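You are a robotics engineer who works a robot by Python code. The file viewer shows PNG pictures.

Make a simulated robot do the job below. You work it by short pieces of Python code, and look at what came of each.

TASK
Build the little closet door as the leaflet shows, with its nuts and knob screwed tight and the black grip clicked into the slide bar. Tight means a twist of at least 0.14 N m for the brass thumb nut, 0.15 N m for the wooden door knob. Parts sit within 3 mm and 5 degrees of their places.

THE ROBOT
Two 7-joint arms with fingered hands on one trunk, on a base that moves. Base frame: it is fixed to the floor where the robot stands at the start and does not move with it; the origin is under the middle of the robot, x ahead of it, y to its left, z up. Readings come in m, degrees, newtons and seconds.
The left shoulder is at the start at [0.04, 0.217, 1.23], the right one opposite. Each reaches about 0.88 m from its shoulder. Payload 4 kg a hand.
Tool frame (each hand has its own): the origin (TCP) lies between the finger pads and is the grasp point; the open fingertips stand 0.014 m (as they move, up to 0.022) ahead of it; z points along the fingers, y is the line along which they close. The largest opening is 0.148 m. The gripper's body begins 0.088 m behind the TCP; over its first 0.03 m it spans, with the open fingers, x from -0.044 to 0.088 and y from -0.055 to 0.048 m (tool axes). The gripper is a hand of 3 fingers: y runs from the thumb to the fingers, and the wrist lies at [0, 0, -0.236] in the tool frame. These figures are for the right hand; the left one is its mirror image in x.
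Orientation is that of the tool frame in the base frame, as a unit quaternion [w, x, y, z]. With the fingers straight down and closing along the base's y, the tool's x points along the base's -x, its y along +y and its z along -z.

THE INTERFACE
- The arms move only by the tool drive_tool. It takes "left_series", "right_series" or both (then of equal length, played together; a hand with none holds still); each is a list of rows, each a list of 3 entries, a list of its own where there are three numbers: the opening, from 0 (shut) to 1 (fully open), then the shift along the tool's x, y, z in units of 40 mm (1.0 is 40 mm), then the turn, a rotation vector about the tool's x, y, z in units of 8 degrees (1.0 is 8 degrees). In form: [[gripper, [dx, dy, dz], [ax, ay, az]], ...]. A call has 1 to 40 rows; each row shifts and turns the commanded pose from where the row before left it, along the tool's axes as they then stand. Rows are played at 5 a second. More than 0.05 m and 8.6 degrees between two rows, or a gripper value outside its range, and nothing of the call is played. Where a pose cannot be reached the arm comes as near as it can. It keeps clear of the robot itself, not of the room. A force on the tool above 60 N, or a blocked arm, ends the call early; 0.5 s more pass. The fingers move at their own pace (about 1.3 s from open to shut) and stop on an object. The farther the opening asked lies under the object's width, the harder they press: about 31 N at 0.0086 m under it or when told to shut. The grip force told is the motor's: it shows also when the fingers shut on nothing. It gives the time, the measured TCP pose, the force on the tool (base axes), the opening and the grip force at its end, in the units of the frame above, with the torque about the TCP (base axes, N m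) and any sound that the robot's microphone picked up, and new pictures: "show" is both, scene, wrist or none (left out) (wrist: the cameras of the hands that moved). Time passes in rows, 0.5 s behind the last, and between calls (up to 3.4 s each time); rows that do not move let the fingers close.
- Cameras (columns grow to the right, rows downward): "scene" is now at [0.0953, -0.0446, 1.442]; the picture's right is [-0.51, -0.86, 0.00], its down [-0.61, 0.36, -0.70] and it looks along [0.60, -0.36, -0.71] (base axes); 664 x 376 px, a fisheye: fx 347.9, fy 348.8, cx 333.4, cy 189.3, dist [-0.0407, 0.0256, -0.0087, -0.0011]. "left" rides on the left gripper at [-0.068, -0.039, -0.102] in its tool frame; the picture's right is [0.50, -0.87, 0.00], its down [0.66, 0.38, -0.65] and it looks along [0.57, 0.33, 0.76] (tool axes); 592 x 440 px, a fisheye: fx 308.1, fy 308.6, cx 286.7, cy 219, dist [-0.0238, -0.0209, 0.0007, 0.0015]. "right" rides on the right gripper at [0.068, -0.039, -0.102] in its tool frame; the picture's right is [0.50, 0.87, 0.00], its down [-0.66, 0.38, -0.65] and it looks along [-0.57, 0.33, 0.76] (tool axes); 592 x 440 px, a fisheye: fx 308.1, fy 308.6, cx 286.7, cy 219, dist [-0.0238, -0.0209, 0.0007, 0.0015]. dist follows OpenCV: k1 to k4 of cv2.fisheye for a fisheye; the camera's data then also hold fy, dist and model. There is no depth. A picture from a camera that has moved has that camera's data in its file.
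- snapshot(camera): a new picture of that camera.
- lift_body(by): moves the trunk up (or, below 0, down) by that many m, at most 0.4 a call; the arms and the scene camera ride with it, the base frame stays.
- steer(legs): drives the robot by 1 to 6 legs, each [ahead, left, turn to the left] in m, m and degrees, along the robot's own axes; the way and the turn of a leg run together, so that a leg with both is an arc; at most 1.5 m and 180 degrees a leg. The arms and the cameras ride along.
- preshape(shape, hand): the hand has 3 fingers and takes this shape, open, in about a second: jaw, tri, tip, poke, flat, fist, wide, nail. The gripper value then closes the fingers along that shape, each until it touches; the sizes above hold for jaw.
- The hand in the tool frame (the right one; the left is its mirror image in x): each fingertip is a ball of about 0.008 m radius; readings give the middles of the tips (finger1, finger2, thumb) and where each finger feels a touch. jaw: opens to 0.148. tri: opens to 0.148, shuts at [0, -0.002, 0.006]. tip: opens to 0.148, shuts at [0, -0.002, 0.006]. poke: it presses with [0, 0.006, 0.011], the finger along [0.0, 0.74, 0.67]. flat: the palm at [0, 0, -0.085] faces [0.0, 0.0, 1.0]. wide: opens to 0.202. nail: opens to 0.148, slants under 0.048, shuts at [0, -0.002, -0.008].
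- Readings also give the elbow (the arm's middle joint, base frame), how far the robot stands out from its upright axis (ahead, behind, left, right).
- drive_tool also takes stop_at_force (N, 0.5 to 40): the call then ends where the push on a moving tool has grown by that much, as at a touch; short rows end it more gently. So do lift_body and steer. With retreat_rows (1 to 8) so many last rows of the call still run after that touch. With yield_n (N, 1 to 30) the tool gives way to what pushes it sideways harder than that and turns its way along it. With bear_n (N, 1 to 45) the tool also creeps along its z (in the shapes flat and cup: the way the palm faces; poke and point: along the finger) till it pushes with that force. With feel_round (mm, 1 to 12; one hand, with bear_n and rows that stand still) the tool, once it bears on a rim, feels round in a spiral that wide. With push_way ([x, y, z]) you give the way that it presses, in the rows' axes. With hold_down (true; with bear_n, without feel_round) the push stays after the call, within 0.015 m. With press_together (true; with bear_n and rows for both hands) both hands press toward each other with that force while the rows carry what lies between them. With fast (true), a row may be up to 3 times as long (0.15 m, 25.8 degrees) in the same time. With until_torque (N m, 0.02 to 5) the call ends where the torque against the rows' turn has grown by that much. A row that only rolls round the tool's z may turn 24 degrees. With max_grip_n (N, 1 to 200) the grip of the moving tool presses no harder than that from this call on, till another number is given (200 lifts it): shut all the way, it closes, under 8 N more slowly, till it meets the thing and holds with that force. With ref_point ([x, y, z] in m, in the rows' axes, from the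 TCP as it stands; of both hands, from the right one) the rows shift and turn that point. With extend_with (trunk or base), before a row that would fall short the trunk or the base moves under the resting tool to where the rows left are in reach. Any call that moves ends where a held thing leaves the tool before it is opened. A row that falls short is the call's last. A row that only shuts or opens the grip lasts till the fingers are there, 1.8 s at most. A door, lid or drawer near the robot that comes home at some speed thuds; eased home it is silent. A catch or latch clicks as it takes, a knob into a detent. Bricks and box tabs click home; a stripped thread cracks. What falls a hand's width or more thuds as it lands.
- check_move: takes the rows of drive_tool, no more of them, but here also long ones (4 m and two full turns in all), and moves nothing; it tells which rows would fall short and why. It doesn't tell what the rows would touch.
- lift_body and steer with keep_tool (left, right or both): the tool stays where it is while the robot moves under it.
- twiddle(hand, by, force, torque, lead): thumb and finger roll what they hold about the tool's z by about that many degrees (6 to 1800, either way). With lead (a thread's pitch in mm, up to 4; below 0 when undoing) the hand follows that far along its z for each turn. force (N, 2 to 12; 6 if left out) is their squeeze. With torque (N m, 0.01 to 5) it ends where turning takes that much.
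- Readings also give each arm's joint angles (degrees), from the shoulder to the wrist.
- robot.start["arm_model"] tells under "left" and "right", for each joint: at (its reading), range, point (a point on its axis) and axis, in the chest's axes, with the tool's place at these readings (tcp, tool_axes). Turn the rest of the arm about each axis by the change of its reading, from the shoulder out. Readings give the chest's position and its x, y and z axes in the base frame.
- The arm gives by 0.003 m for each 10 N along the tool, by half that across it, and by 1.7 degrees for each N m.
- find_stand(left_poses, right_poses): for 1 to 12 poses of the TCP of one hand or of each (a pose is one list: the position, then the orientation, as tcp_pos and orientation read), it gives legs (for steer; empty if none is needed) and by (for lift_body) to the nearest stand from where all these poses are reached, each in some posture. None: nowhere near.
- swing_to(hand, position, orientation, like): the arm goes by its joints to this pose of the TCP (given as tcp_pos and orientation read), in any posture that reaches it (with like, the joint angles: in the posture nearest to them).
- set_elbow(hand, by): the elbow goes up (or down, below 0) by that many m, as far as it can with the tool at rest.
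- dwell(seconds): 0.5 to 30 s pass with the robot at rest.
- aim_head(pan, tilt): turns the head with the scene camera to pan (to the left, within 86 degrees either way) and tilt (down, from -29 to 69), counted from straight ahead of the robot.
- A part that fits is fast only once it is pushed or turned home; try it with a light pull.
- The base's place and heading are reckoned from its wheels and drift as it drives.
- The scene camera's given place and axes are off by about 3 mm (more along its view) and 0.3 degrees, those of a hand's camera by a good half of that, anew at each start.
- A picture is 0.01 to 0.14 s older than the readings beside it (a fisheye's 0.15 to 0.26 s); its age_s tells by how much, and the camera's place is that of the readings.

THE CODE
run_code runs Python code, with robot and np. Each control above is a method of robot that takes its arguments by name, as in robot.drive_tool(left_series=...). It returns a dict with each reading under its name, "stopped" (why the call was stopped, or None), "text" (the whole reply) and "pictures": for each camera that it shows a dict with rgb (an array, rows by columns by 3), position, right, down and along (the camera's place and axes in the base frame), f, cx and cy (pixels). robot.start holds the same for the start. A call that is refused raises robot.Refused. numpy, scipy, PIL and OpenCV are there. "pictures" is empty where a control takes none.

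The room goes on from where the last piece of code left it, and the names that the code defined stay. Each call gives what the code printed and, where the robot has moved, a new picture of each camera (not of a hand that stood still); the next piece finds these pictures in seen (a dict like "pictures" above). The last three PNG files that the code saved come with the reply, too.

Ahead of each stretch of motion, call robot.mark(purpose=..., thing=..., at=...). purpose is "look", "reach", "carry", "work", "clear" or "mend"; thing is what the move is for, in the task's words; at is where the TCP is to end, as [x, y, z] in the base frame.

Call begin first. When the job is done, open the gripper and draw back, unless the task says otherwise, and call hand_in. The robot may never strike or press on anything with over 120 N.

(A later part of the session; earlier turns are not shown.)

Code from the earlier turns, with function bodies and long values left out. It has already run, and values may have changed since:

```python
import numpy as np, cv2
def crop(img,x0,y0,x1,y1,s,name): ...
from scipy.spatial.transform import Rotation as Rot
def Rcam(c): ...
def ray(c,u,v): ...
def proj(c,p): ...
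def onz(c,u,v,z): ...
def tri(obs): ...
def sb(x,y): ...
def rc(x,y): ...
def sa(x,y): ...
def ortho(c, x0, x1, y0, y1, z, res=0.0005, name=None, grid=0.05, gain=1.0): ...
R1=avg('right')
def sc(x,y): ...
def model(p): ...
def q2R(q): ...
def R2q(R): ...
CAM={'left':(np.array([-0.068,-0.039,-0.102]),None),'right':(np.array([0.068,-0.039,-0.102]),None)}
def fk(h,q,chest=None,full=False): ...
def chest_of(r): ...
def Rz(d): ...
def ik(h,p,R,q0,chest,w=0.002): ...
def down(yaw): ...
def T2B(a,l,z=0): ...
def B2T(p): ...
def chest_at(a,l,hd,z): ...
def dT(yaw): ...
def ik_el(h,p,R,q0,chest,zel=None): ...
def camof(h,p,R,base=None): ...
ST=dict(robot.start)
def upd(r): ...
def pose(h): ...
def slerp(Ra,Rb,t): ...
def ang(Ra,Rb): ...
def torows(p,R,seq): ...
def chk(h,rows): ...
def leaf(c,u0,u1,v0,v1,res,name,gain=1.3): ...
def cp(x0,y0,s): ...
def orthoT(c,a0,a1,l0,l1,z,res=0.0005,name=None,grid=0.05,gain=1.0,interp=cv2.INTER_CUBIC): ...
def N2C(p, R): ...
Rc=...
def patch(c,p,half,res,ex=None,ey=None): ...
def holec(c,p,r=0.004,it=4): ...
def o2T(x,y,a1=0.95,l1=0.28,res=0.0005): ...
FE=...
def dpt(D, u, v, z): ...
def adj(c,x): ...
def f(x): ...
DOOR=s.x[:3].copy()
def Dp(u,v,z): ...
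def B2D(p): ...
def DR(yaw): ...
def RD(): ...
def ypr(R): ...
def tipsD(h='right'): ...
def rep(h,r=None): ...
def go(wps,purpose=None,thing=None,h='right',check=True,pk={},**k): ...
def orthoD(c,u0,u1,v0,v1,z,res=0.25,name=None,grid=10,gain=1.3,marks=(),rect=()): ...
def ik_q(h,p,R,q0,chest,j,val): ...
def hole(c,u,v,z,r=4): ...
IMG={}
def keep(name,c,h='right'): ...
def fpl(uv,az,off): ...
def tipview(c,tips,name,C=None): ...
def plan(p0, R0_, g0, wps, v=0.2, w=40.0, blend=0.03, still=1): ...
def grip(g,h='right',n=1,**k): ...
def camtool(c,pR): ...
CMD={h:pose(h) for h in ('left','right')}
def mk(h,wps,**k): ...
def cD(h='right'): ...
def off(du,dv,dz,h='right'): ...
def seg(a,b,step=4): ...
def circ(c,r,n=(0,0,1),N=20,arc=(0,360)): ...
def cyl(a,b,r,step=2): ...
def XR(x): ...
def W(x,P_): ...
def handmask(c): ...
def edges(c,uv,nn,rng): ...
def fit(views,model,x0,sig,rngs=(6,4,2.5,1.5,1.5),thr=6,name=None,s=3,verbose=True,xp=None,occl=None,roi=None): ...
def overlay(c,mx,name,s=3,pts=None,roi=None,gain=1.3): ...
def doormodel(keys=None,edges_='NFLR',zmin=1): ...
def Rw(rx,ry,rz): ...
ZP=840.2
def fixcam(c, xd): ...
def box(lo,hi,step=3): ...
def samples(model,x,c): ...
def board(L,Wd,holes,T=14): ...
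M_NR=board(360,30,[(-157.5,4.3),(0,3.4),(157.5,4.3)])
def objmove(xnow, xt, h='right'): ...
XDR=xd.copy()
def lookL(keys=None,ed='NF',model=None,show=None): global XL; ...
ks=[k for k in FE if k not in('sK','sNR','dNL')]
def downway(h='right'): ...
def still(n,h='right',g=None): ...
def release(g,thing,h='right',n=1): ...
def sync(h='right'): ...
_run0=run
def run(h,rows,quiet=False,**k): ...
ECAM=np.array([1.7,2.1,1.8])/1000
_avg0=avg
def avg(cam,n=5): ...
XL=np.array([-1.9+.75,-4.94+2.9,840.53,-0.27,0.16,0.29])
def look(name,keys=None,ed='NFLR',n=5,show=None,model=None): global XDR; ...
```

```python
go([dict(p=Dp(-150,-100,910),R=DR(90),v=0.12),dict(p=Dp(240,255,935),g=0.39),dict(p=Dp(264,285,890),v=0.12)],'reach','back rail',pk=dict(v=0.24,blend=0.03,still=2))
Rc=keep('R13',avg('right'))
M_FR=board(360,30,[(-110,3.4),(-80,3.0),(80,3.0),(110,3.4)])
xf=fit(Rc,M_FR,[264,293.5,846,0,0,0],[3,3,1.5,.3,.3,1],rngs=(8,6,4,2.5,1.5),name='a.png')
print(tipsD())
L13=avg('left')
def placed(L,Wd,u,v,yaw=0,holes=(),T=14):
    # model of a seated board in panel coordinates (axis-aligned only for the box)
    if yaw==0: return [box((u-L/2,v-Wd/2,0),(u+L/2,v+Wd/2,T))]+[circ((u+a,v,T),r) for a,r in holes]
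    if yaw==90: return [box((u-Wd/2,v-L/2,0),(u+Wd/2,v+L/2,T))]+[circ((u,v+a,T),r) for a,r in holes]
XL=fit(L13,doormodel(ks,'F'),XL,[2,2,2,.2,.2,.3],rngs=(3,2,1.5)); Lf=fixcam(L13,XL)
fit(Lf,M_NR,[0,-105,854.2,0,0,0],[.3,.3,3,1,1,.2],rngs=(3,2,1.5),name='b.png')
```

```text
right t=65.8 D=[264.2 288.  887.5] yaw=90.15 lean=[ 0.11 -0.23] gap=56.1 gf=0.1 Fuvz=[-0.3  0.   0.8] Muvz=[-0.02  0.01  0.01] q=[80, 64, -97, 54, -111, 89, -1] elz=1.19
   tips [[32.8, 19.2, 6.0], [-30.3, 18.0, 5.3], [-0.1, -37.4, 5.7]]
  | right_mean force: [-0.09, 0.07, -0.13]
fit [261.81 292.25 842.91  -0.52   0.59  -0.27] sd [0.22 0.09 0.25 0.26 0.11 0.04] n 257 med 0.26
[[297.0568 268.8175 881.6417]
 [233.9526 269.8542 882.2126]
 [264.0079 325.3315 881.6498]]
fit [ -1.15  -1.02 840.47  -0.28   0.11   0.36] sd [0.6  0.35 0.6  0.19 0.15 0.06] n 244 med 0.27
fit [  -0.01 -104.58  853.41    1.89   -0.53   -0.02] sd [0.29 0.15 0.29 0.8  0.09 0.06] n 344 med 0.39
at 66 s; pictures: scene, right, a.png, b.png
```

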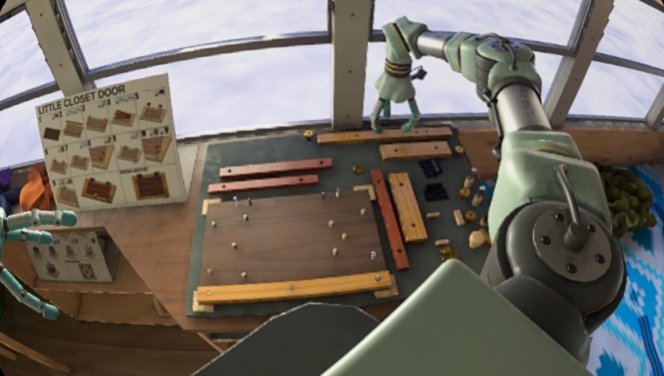

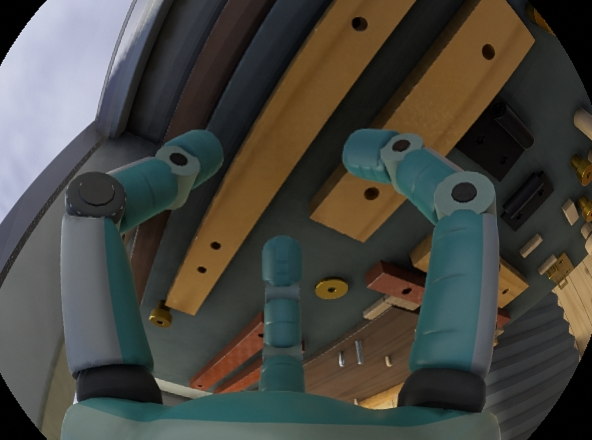

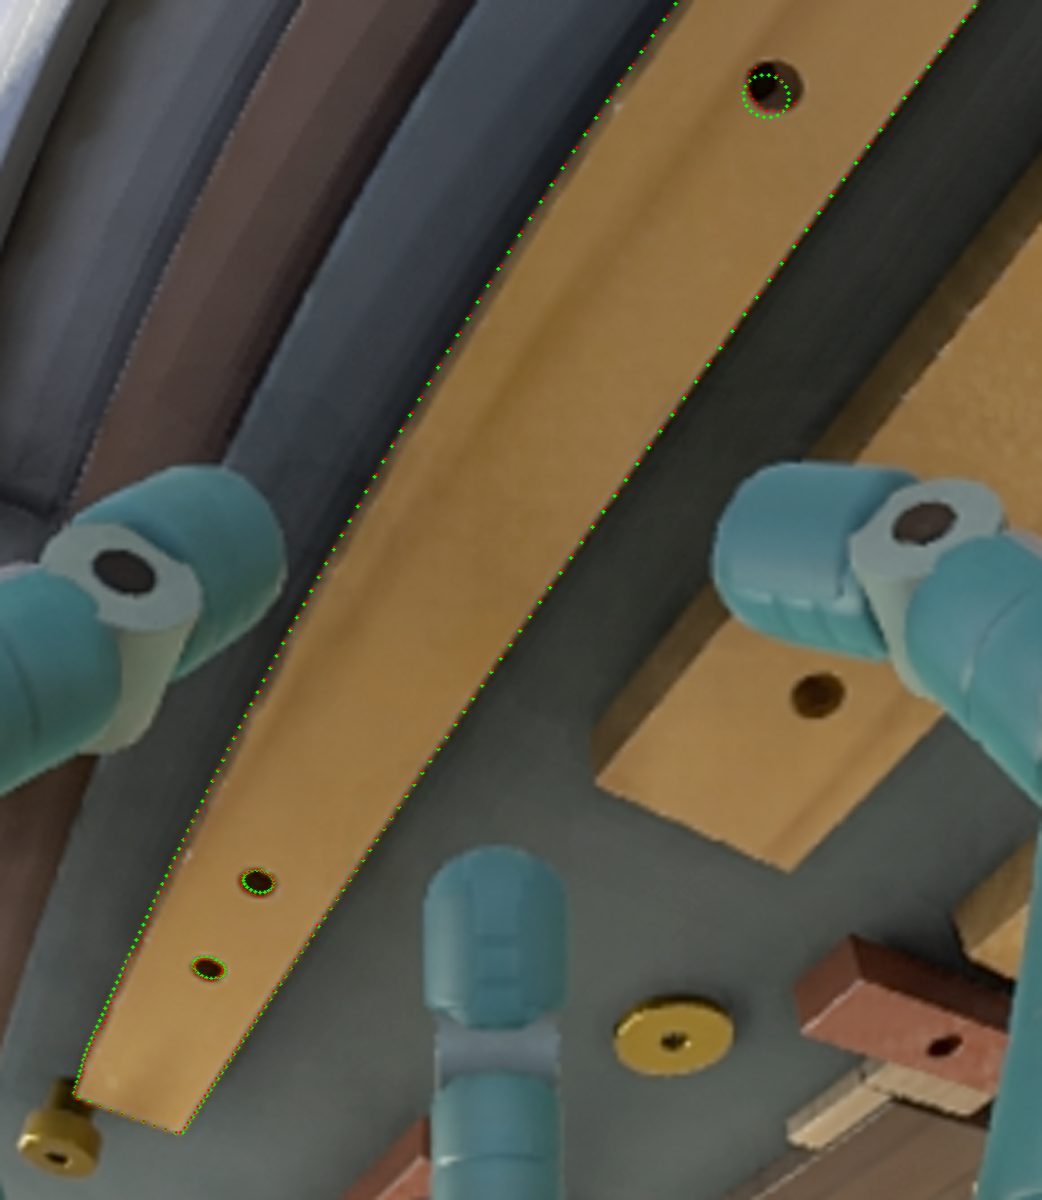

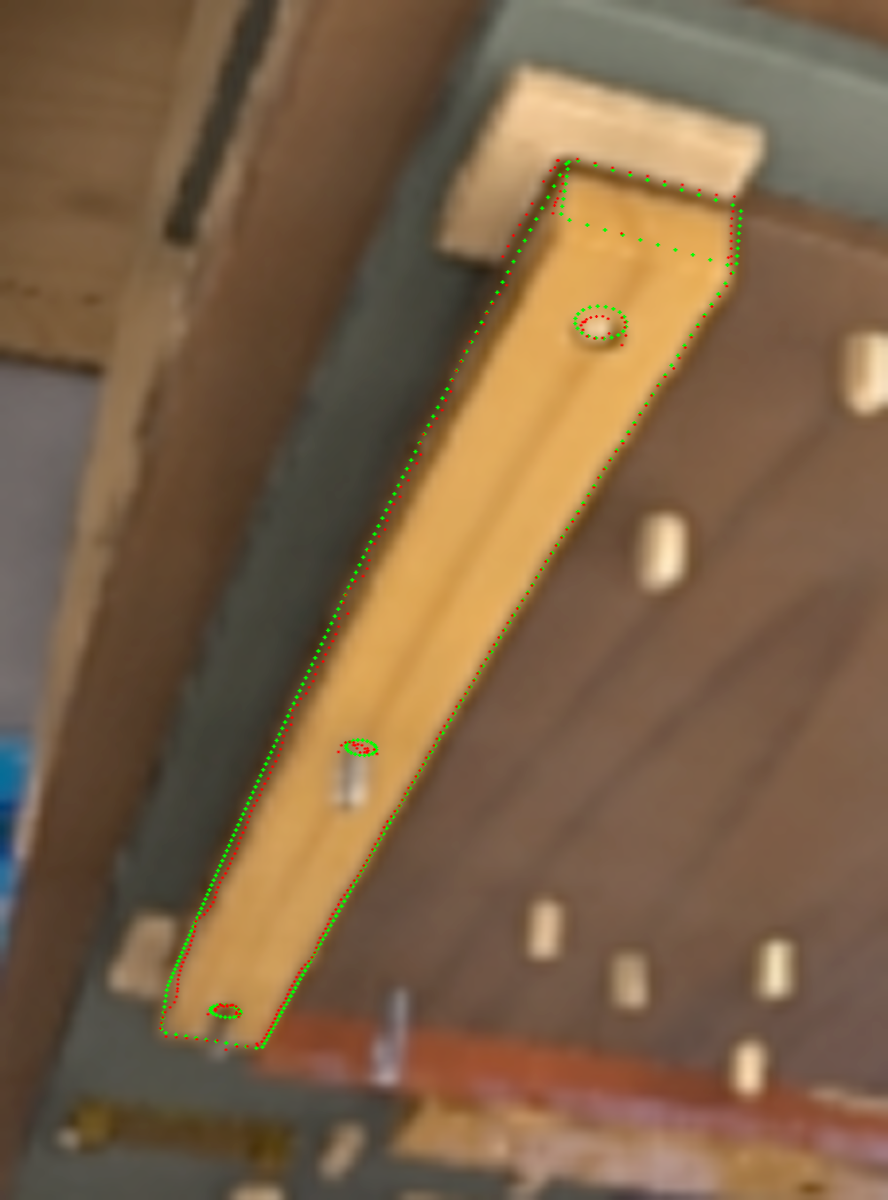

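```python
ct=[(pR[1].T@(c_['position']-pR[0]),pR[1].T@Rcam(c_)) for k,(c_,pR) in IMG.items() if k!='R13']
print(np.mean([a for a,b in ct],0)*1000,np.std([a for a,b in ct],0)*1000)
CAMR=Rot.from_matrix(np.array([b for a,b in ct])).mean().as_matrix(); print(CAMR,[round(ang(CAMR,b),2) for a,b in ct])
CAMP=np.array([0.068,-0.039,-0.102])*0.5+0.5*np.mean([a for a,b in ct],0)+ECAM
CAM['right']=(CAMP,CAMR)
def toolof(c):
    R=Rcam(c)@CAMR.T; return c['position']-R@CAMP,R
def rel(c,p,R=None,h='right',**k):
    # waypoint that brings the tool to p,R as judged in the frame of picture c
    pt,Rt=toolof(c); pc,Rc_=CMD[h]
    return dict(p=pc+(p-pt),R=Rc_ if R is None else R@Rt.T@Rc_,**k)
M_FR=board(360,30,[(-110,3.4),(-80,3.4),(80,3.4),(110,3.4)])
xf=fit(Rc,M_FR,[263.5,292.6,845,0,0,-.27],[3,3,1.5,.3,.3,1],rngs=(2.5,2,1.5),name='a.png')
print(B2D(toolof(Rc)[0]),ypr(toolof(Rc)[1]),cD())
```

```text
[  68.9412  -39.578  -102.86  ] [1.0335 1.0492 0.3765]
[[ 0.4995 -0.6559 -0.566 ]
 [ 0.8663  0.3781  0.3264]
 [-0.0001 -0.6533  0.7571]] [np.float64(0.21), np.float64(0.15), np.float64(0.08), np.float64(0.08), np.float64(0.11), np.float64(0.19), np.float64(0.14), np.float64(0.22), np.float64(0.12)]
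fit [263.14 292.35 843.27  -0.6    0.73  -0.32] sd [0.19 0.09 0.27 0.26 0.11 0.04] n 261 med 0.32
[264.1633 287.4452 887.6027] (np.float64(90.08), array([ 0.0015, -0.1909])) [264.0779 286.182  889.    ]
at 66 s; pictures: a.png
```

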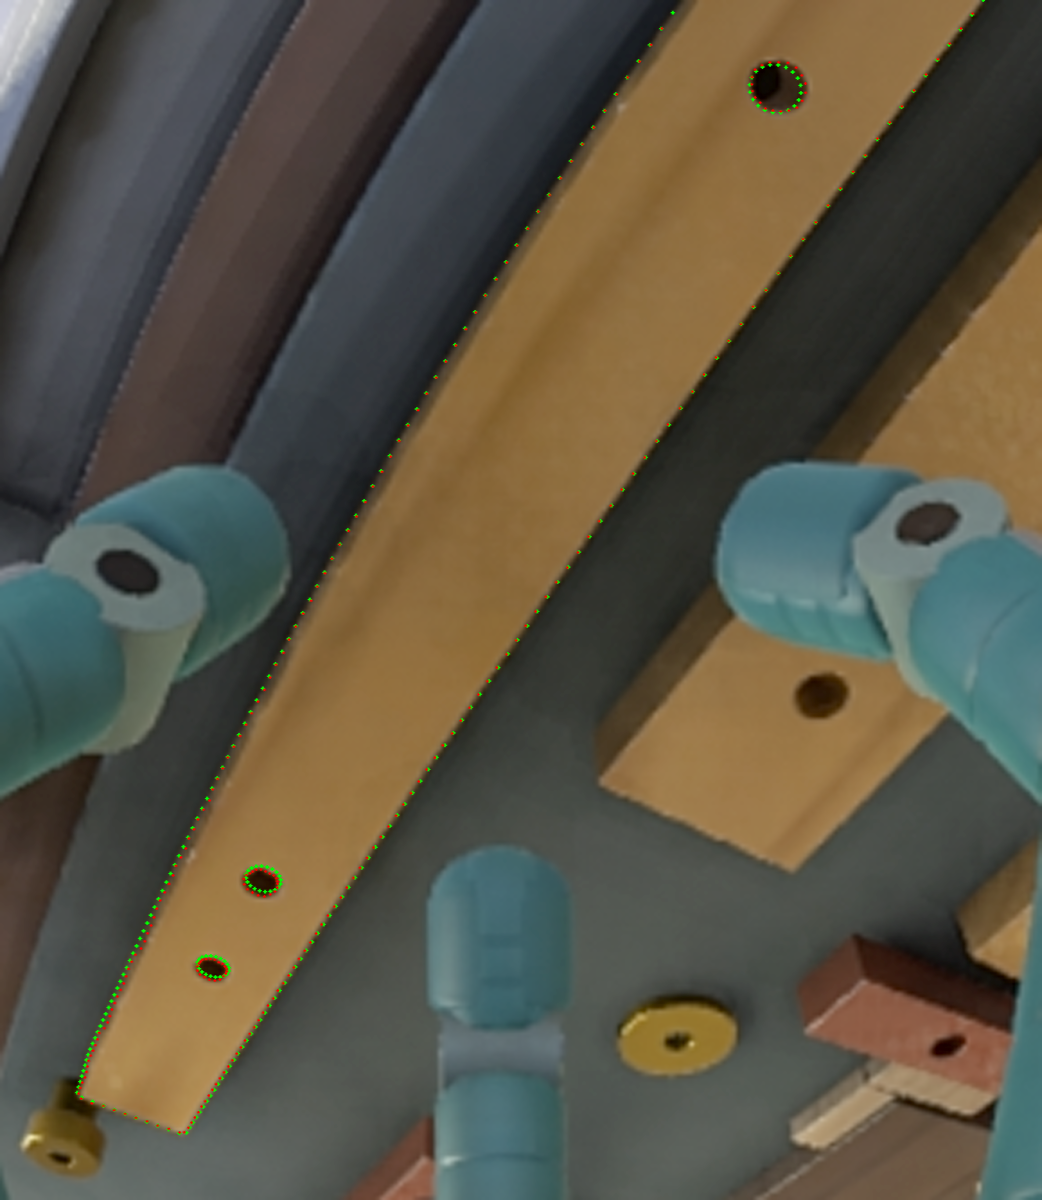

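```python
w1=rel(Rc,Dp(263.3,284,868),DR(89.8)); w2=rel(Rc,Dp(263.3,284,843),DR(89.8))
go([w1,w2],'reach','back rail',pk=dict(v=0.025,still=0,blend=0.003),stop_at_force=2)
r=grip(0.0,n=2,max_grip_n=20)
```

```text
right t=68.5 D=[264.  283.8 847.8] yaw=90.15 lean=[0.16 0.02] gap=56.5 gf=0.0 Fuvz=[0.8 0.3 0.7] Muvz=[ 0.    0.   -0.02] q=[75, 62, -95, 53, -108, 83, 1] elz=1.18
   tips [[32.8, 19.2, 6.0], [-30.3, 18.0, 5.3], [-0.1, -37.4, 5.7]]
  STOPPED: stopped in row 10 (right hand): the force on the tool changed by as much as was asked; the commanded pose now lies on the row's line, as far along as the tool got
  | right_touch: [-, [-0.0309, 0.0175, 0.0147], -]
  | stopped in row 10 (right hand): the force on the tool changed by as much as was asked; the commanded pose now lies on the row's line, as far along as the tool got
right t=70.2 D=[264.9 282.8 848.6] yaw=90.15 lean=[0.14 0.18] gap=37.3 gf=0.1 Fuvz=[ 0.6 -1.4  0.8] Muvz=[-0.01 -0.02  0.  ] q=[75, 62, -96, 53, -108, 83, 1] elz=1.18
   tips [[18.6, 10.9, 6.0], [-21.1, 12.0, 6.6], [0.2, -32.1, 6.3]]
  | right_mean force: [-0.17, 0.08, 0.15]
  | right_touch: [[0.0166, 0.0068, 0.0107], -, [0.0, -0.0257, 0.0066]]
at 70 s; pictures: scene, right
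```

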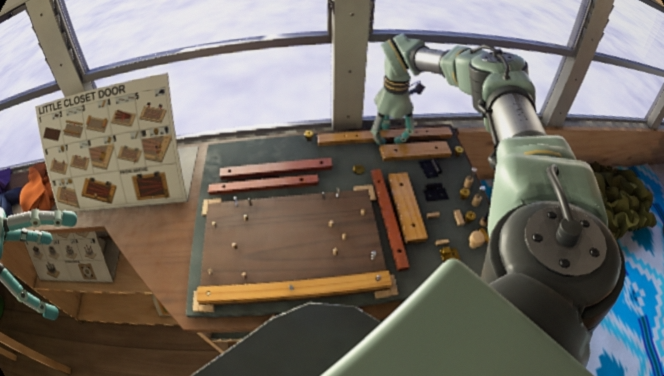

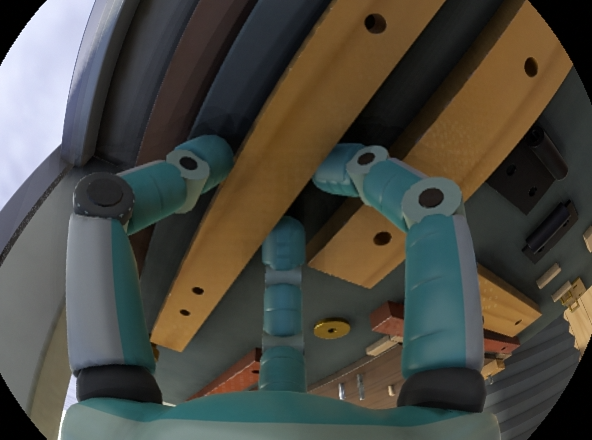

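```python
r=grip(0.0,n=4,max_grip_n=20)
```

```text
right t=71.2 D=[264.4 282.8 848.1] yaw=90.15 lean=[0.14 0.18] gap=33.4 gf=19.9 Fuvz=[ 0.4 -0.4  0.6] Muvz=[ 0.03  0.03 -0.01] q=[75, 62, -95, 53, -108, 83, 1] elz=1.18
   tips [[3.3, 8.2, 1.6], [-7.0, 9.7, 0.9], [0.1, -30.5, 6.1]]
  | right_mean force: [-0.06, -0.24, 0.31]
  | right_touch: [[0.0015, 0.0049, 0.0029], -, [-0.0001, -0.0257, 0.0051]]
at 71 s; pictures: scene, right
```

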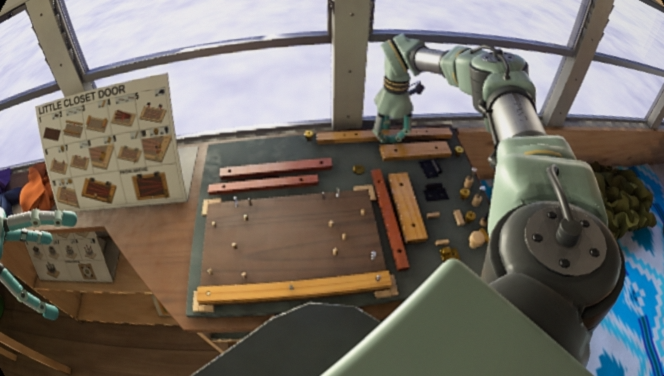

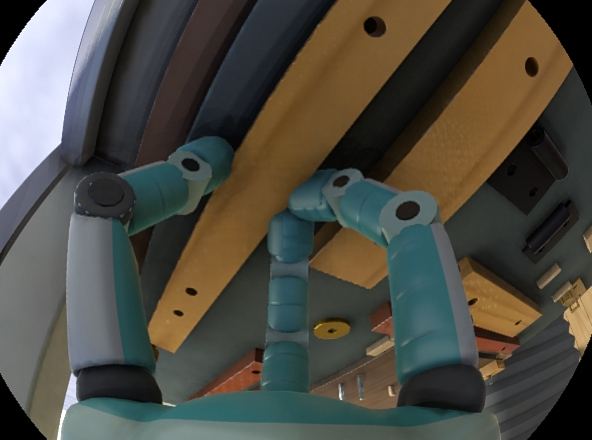

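```python
sync()
go([dict(p=off(0,0,12),v=0.025)],'carry','back rail',pk=dict(still=2))
Rc=keep('R14',avg('right')); t=B2D(toolof(Rc)[0])
xf=fit(Rc,M_FR,np.r_[t+[-1,10.5,-2],-3,0,-1],[3,3,3,5,3,2],rngs=(10,8,6,4,2.5,1.5),name='a.png'); print(t)
```

```text
right t=72.6 D=[263.7 284.3 857.4] yaw=90.15 lean=[0.14 0.18] gap=33.4 gf=20.4 Fuvz=[-1.  -0.6  0.1] Muvz=[ 0.03 -0.   -0.01] q=[76, 63, -96, 54, -109, 85, 1] elz=1.18
   tips [[3.3, 8.2, 1.6], [-7.0, 9.7, 0.9], [0.0, -31.1, 5.9]]
  | right_mean force: [-0.07, 0.75, -0.51]
  | right_touch: [[0.002, 0.0052, 0.004], -, [0.0004, -0.026, 0.0044]]
fit [263.38 295.09 858.43  -1.25  -0.06  -1.45] sd [0.1  0.04 0.19 0.57 0.1  0.03] n 219 med 0.09
[264.579  282.9458 858.6253]
at 73 s; pictures: scene, right, a.png
```

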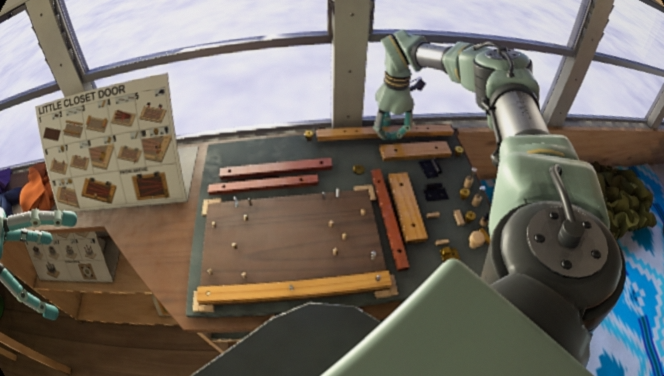

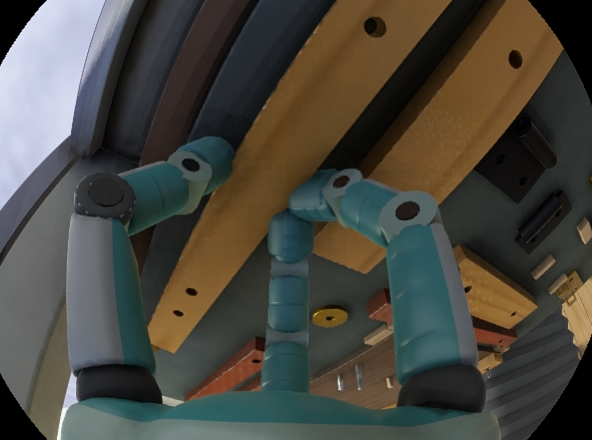

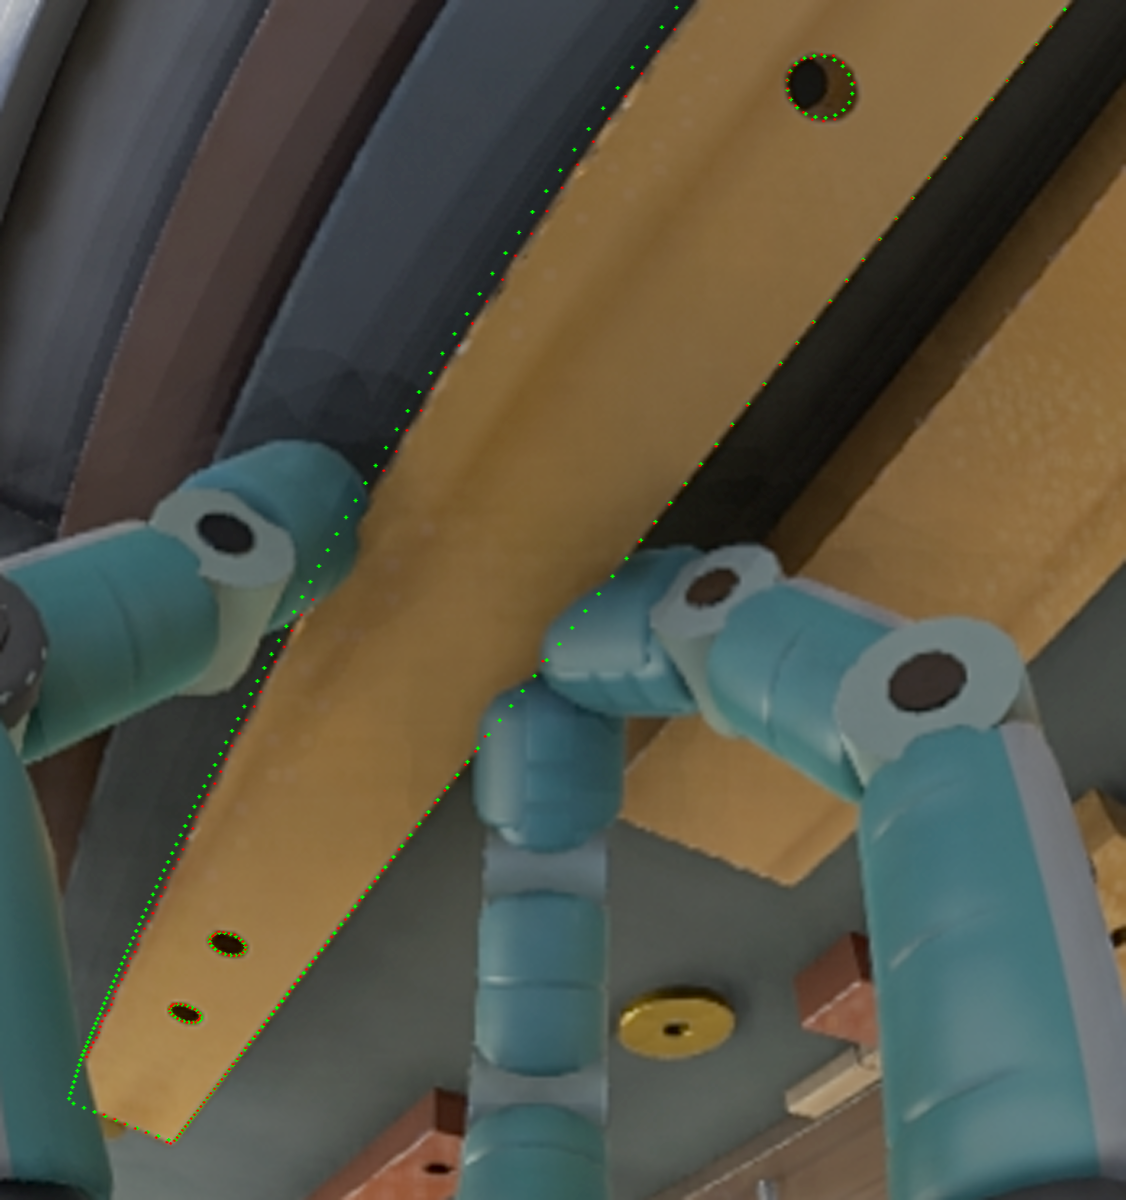

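```python
def topmodel(L,Wd,holes,far=True):
    a,b=L/2,Wd/2
    return [seg((-a,-b,0),(a,-b,0)),seg((-a,-b,0),(-a,b,0),2),seg((a,-b,0),(a,b,0),2)]+([seg((-a,b,0),(a,b,0))] if far else [])+[circ((u,0,0),r) for u,r in holes]
H_FR=[(-110,3.5),(-80,3.5),(80,3.5),(110,3.5)]
for ro in (-1,-4,-7,-10):
    x=xf.copy(); x[3]=ro; print(ro,(proj(Rc,W(x,np.array([80,0,-14.])))-proj(Rc,W(x,np.array([80,0,0.])))).round(2))
MT=topmodel(360,30,H_FR)+[circ((80,0,-14),3.5,N=10,arc=(-170,-40))]
xf=fit(Rc,MT,np.r_[xf[:3],-5,xf[4:]],[3,3,3,5,3,2],rngs=(2.5,2,1.5),name='a.png',roi=(330,0,420,70))
```

```text
-1 [-9.42 -2.82]
-4 [-7.8  -1.67]
-7 [-6.17 -0.52]
-10 [-4.53  0.64]
fit [263.46 295.07 858.38  -1.35  -0.    -1.48] sd [0.09 0.05 0.18 0.54 0.09 0.03] n 195 med 0.12
at 73 s; pictures: a.png
```

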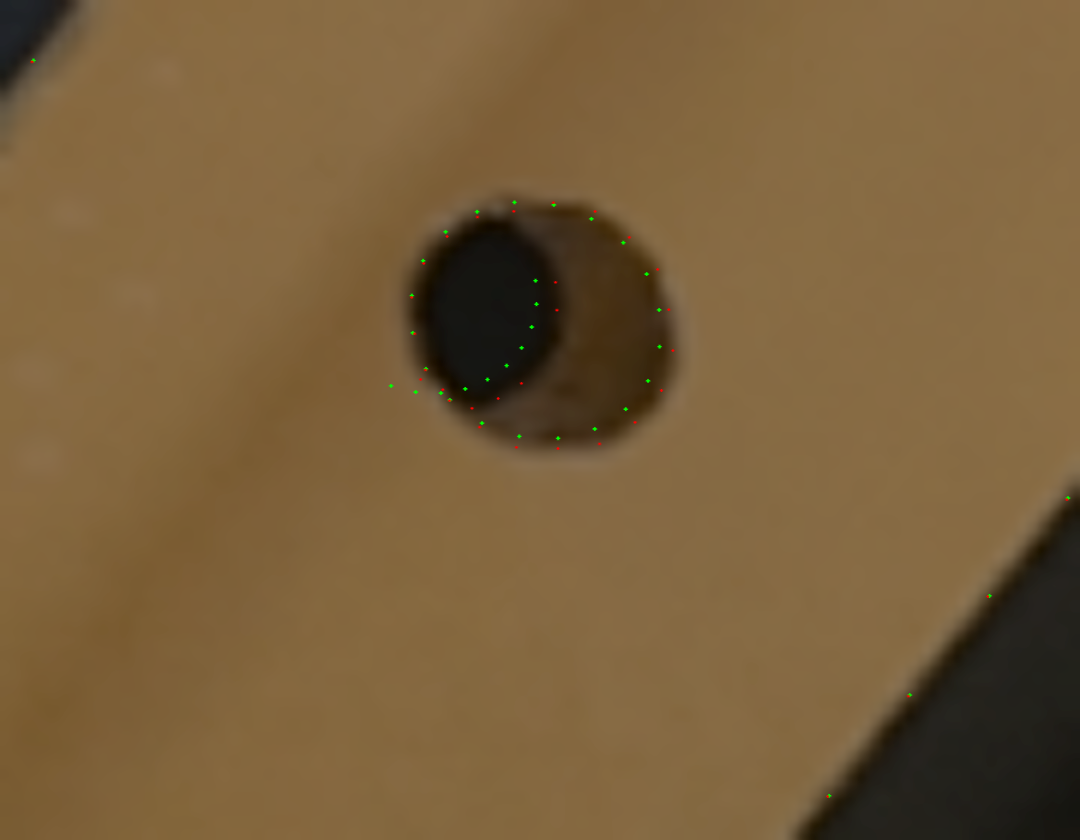

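```python
xn=xf.copy(); xn[3]=-3
w0=objmove(xn,[255,280,892,-1,0,-1]); w1=objmove(xn,[0,108,895,0,0,0]); w2=objmove(xn,[0,105,888,0,0,0]); w0['v']=0.07; w2['v']=0.04
go([w0,w1,w2],'carry','back rail',pk=dict(v=0.16,blend=0.015,still=2))
MNRp=[seg((-180,-90,14),(180,-90,14)),seg((-180,-120,14),(180,-120,14))]
ks=[k for k in FE if k[0]=='d' and k!='dNL']
MD=doormodel(ks+['sRN'],'L')+[cyl((0,-105,15),(0,-105,25),3),cyl((157.5,-105,15),(157.5,-105,25),3),seg((-180,-120,14),(180,-120,14))]
Rf=look('R15',model=MD,show='a.png'); Lf=lookL(model=doormodel(ks,'')+[seg((-180,-90,14),(180,-90,14))])
MT=topmodel(360,30,H_FR)
x1=fit([Rf],MT,[0,105,888,0,0,0],[3,3,2,2,3,2],rngs=(8,6,4,3,2,1.5),name='b.png')
x2=fit([Lf],board(360,30,H_FR),x1,[.5,.5,1,5,.3,.3],rngs=(4,3,2,1.5),name='c.png')
```

```text
right t=76.6 D=[ -1.1  93.9 887.4] yaw=91.34 lean=[0.21 2.98] gap=33.1 gf=19.8 Fuvz=[-0.6 -0.3 -0.8] Muvz=[ 0.02 -0.03 -0.02] q=[79, 50, -95, 105, -132, 95, 61] elz=1.18
   tips [[5.3, 7.7, 0.9], [-6.9, 7.8, 1.3], [0.0, -31.1, 5.9]]
  | right_mean force: [-0.1, -0.04, -0.39]
  | right_touch: [[0.003, 0.0037, 0.005], -, [0.0008, -0.0264, 0.0051]]
fit [  2.04   1.6  838.67   0.16  -0.11  -0.07] sd [0.11 0.17 0.2  0.11 0.07 0.08] n 150 med 0.1
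fit [  0.26  -0.97 839.26  -0.26   0.02   0.2 ] sd [0.79 0.41 1.03 0.2  0.16 0.06] n 162 med 0.12
fit [ -4.12 104.39 887.99   0.96   0.83   0.65] sd [0.1  0.04 0.19 0.57 0.09 0.03] n 191 med 0.11
fit [ -3.86 104.25 888.86  -0.97   0.66   0.77] sd [0.41 0.33 0.27 0.64 0.09 0.11] n 295 med 0.19
at 77 s; pictures: scene, right, a.png, b.png, c.png
```

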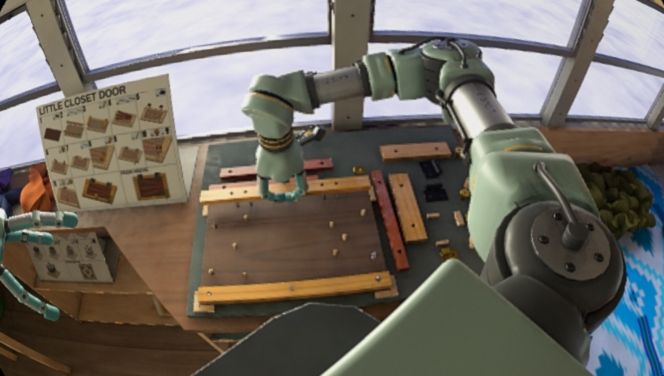

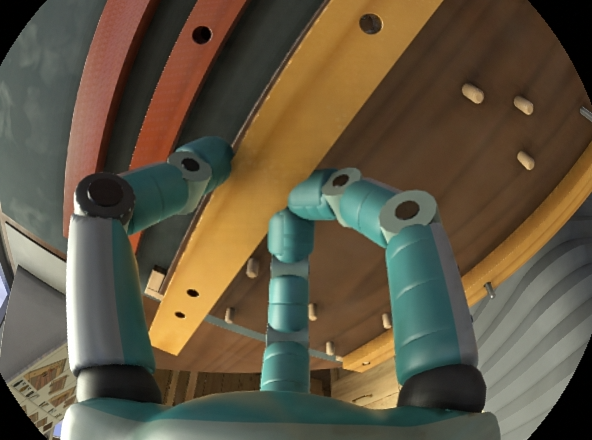

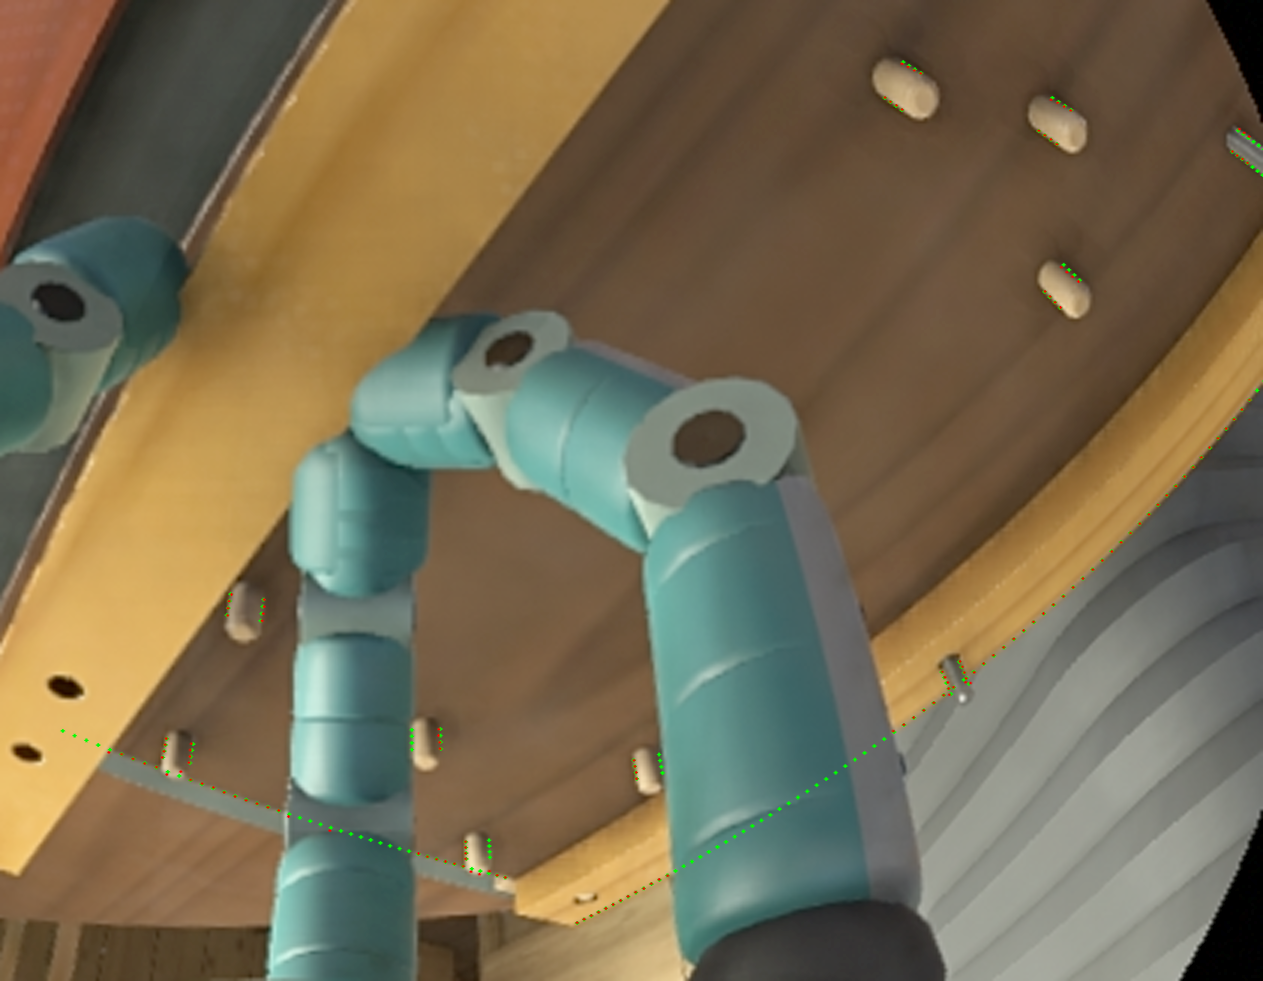

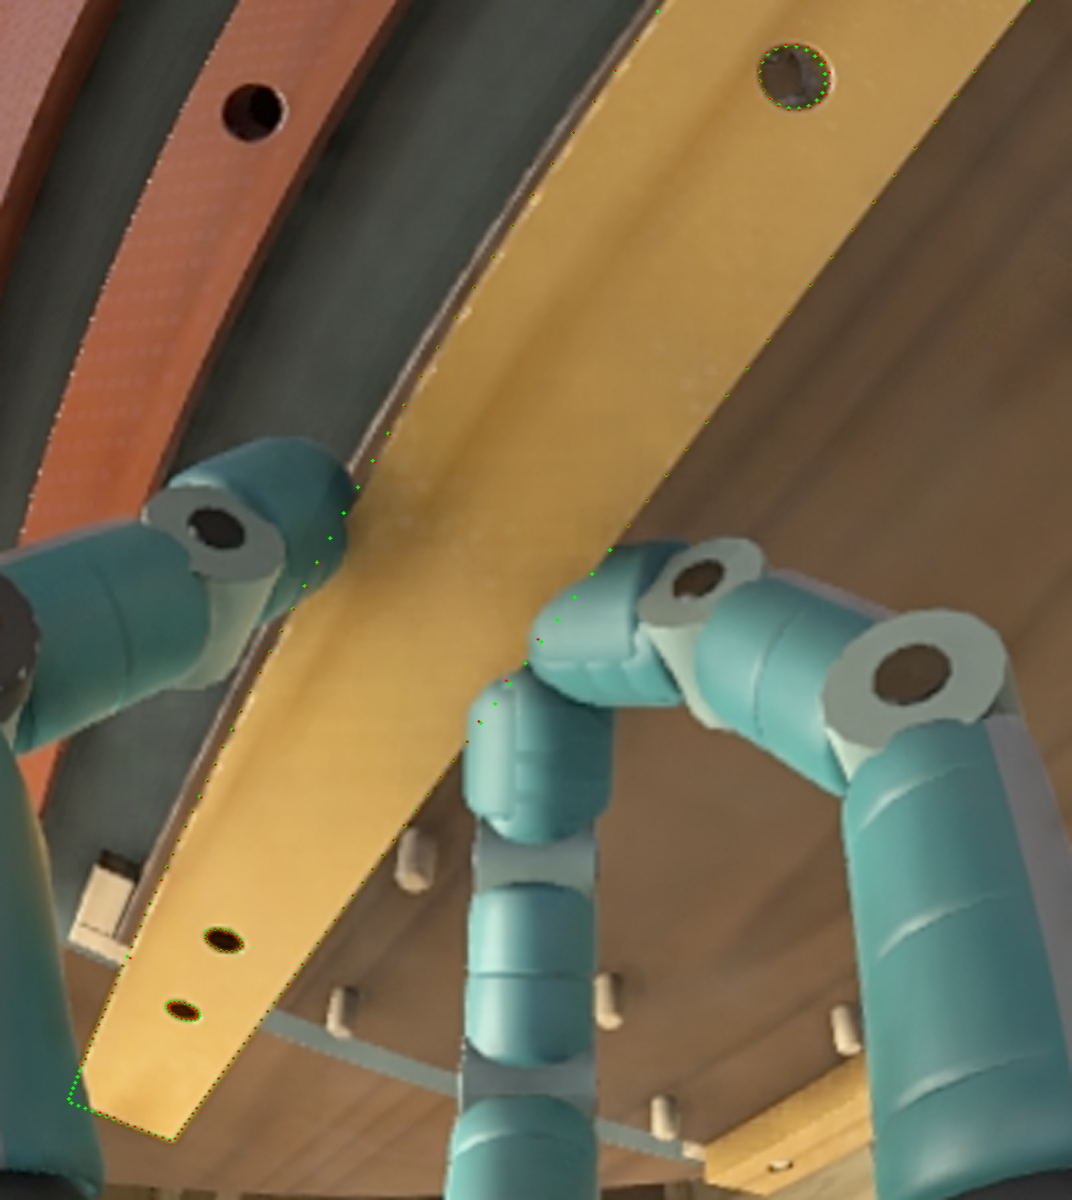

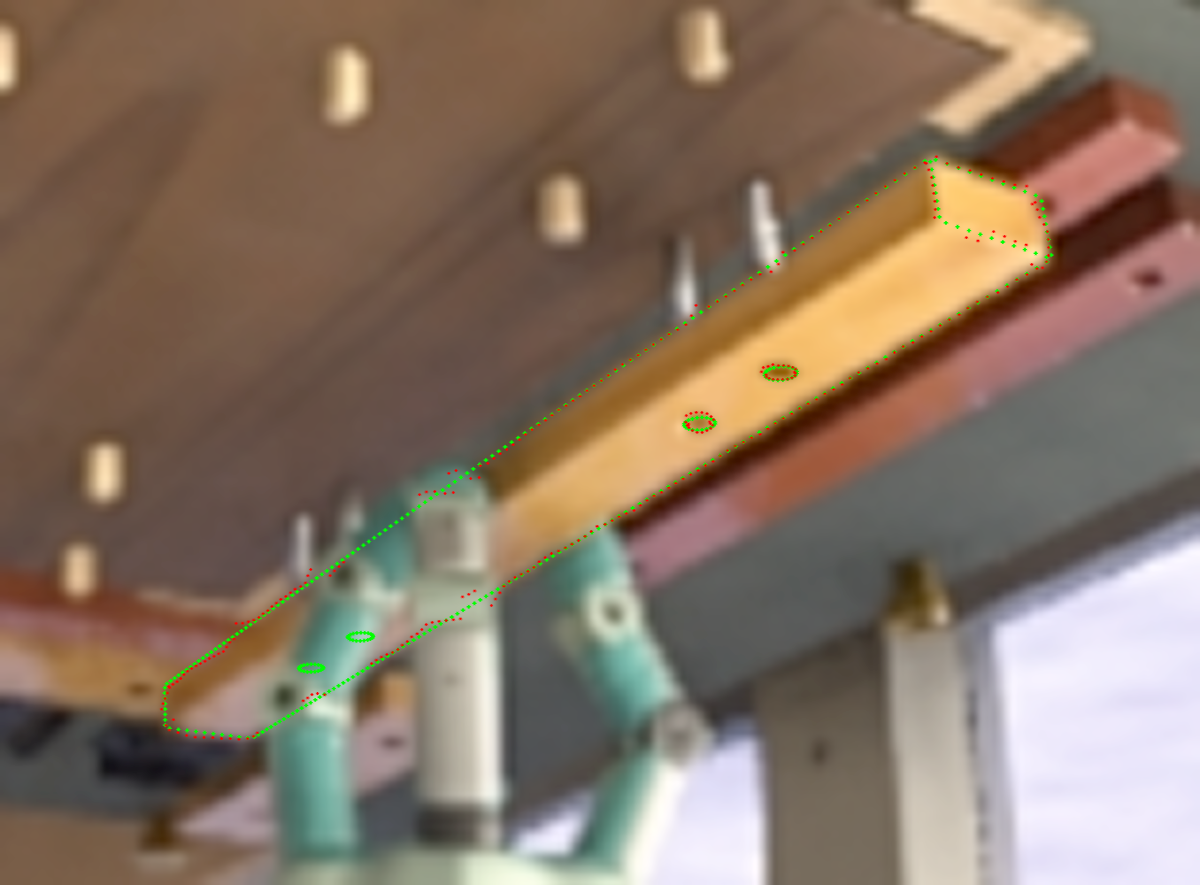

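```python
xn=np.array([-4.1,104.35,888.2,-0.5,0.75,0.68])
go([objmove(xn,[0,105,885.5,0,0,0])],'carry','back rail',pk=dict(v=0.01,still=2))
Rf=look('R16',model=MD)
x1=fit([Rf],MT,[0,105,885.5,0,0,0],[3,3,2,1,3,2],rngs=(6,4,3,2,1.5))
if np.hypot(x1[0],x1[1]-105)<1.5 and abs(x1[5])<0.5:
    x1[3]=0; w1=objmove(x1,[0,105,884,0,0,0]); w2=objmove(x1,[0,105,853,0,0,0]); w1['v']=0.008; w2['v']=0.018
    go([w1,w2],'carry','back rail',pk=dict(blend=0.0005,still=0),stop_at_force=4)
```

```text
right t=78.0 D=[  4.5  94.3 885.6] yaw=90.90 lean=[0.93 3.74] gap=33.0 gf=20.1 Fuvz=[-0.2 -0.6 -1.2] Muvz=[-0.05 -0.01  0.02] q=[79, 51, -95, 105, -133, 96, 62] elz=1.18
   tips [[3.4, 8.6, 2.3], [-6.8, 8.9, 1.1], [0.0, -31.1, 5.9]]
  | right_mean force: [0.05, -0.27, -0.63]
  | right_touch: [[0.0013, 0.0052, 0.004], -, [0.0004, -0.0255, 0.0053]]
fit [  0.73   0.99 840.11   0.16  -0.17  -0.03] sd [0.11 0.16 0.2  0.12 0.07 0.08] n 146 med 0.12
fit [  2.01 106.3  885.95   0.54  -0.61  -0.67] sd [0.09 0.05 0.19 0.54 0.09 0.03] n 191 med 0.12
at 78 s; pictures: scene, right
```

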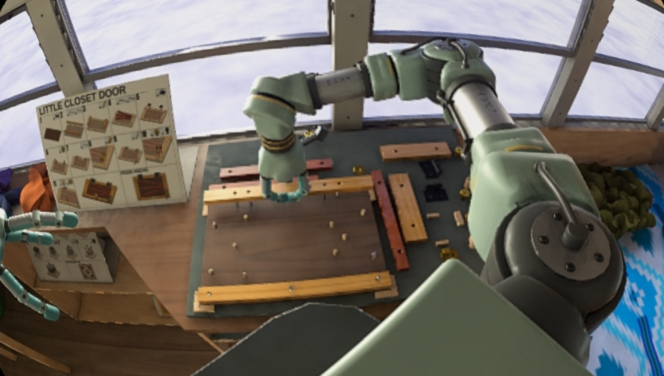

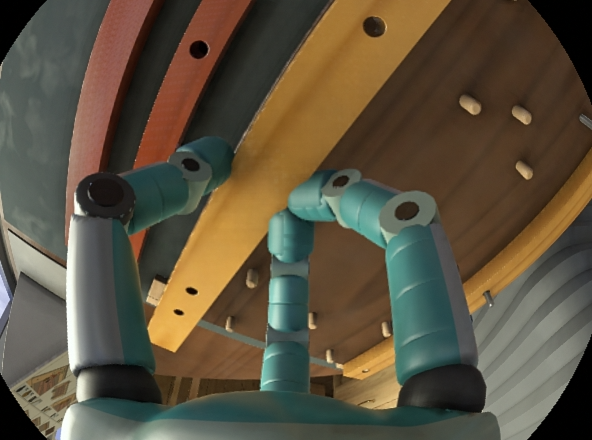

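```python
for i in range(2):
    r=upd(robot.dwell(seconds=0.5)); print(ST['right_fingertips'],ST['right_grasp_force'])
    Rf=look('R17',model=MD)
    x1=fit([Rf],MT,[1,105.5,885.5,0,0,0],[3,3,2,1,3,2],rngs=(6,4,3,2,1.5)); print(B2D(toolof(Rf)[0]),ypr(toolof(Rf)[1]))
```

```text
[[0.0034, 0.0086, 0.0023], [-0.0068, 0.0089, 0.0011], [0.0, -0.0311, 0.0059]] 20.2
fit [  0.76   0.75 840.14   0.18  -0.14  -0.02] sd [0.1  0.16 0.21 0.12 0.07 0.07] n 137 med 0.1
fit [  1.43 106.59 886.3    0.64  -0.37  -0.62] sd [0.1  0.05 0.19 0.53 0.09 0.03] n 190 med 0.13
[  2.8953  94.2885 886.5391] (np.float64(90.76), array([0.7433, 3.4772]))
[[0.0034, 0.0086, 0.0023], [-0.0068, 0.0089, 0.0011], [0.0, -0.0311, 0.0059]] 20.6
fit [  0.37   0.69 839.3    0.2   -0.09   0.05] sd [0.1  0.16 0.21 0.12 0.07 0.07] n 140 med 0.1
fit [  1.29 106.54 886.17   0.62  -0.33  -0.62] sd [0.09 0.05 0.19 0.53 0.09 0.03] n 188 med 0.12
[  2.7661  94.244  886.4278] (np.float64(90.77), array([0.7172, 3.4447]))
at 79 s; pictures: scene
```

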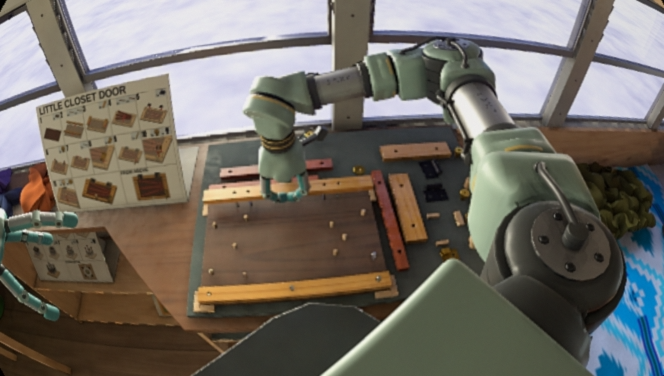

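```python
x1[3]=0; w1=objmove(x1,[0,105,885,0,0,0]); w2=objmove(x1,[0,105,852,0,0,0]); w1['v']=0.004; w2['v']=0.016
go([w1,w2],'carry','back rail',pk=dict(blend=0.0003,still=0),stop_at_force=4)
```

```text
right t=82.7 D=[  5.1  94.8 855.2] yaw=91.31 lean=[0.85 3.65] gap=33.2 gf=20.2 Fuvz=[-2.1  0.  -0.5] Muvz=[-0.04 -0.    0.01] q=[75, 50, -95, 103, -135, 92, 63] elz=1.16
   tips [[4.3, 7.7, 2.0], [-6.9, 8.1, 0.4], [0.0, -31.1, 5.9]]
  STOPPED: stopped in row 15 (right hand): the force on the tool changed by as much as was asked; the commanded pose now lies on the row's line, as far along as the tool got
  | right_touch: [[0.0012, 0.0045, 0.0039], -, [0.0001, -0.0262, 0.0043]]
  | stopped in row 15 (right hand): the force on the tool changed by as much as was asked; the commanded pose now lies on the row's line, as far along as the tool got
at 83 s; pictures: scene, right
```

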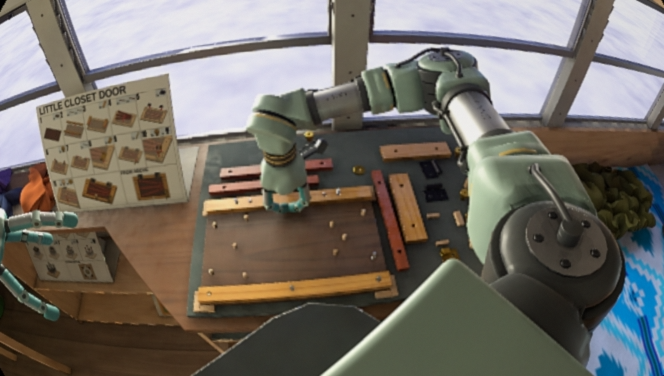

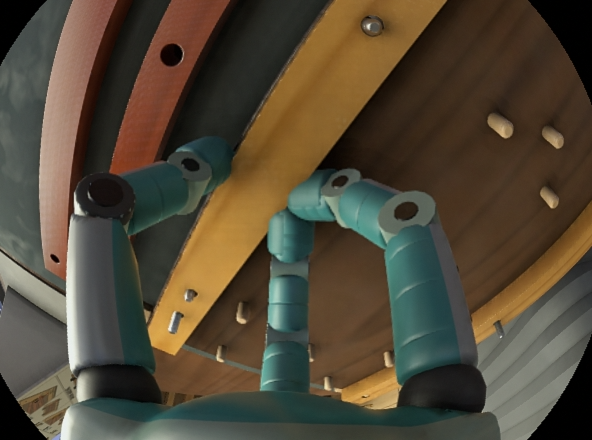

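```python
Rc=IMG['R13'][0]
orthoD(Rc,200,440,0,280,835,0.22,'a.png',10,gain=2.2)
orthoD(Rc,200,440,0,280,846,0.22,'b.png',10,gain=2.2)
R1c=dict(R1)
```

```text
at 83 s; pictures: a.png, b.png
```

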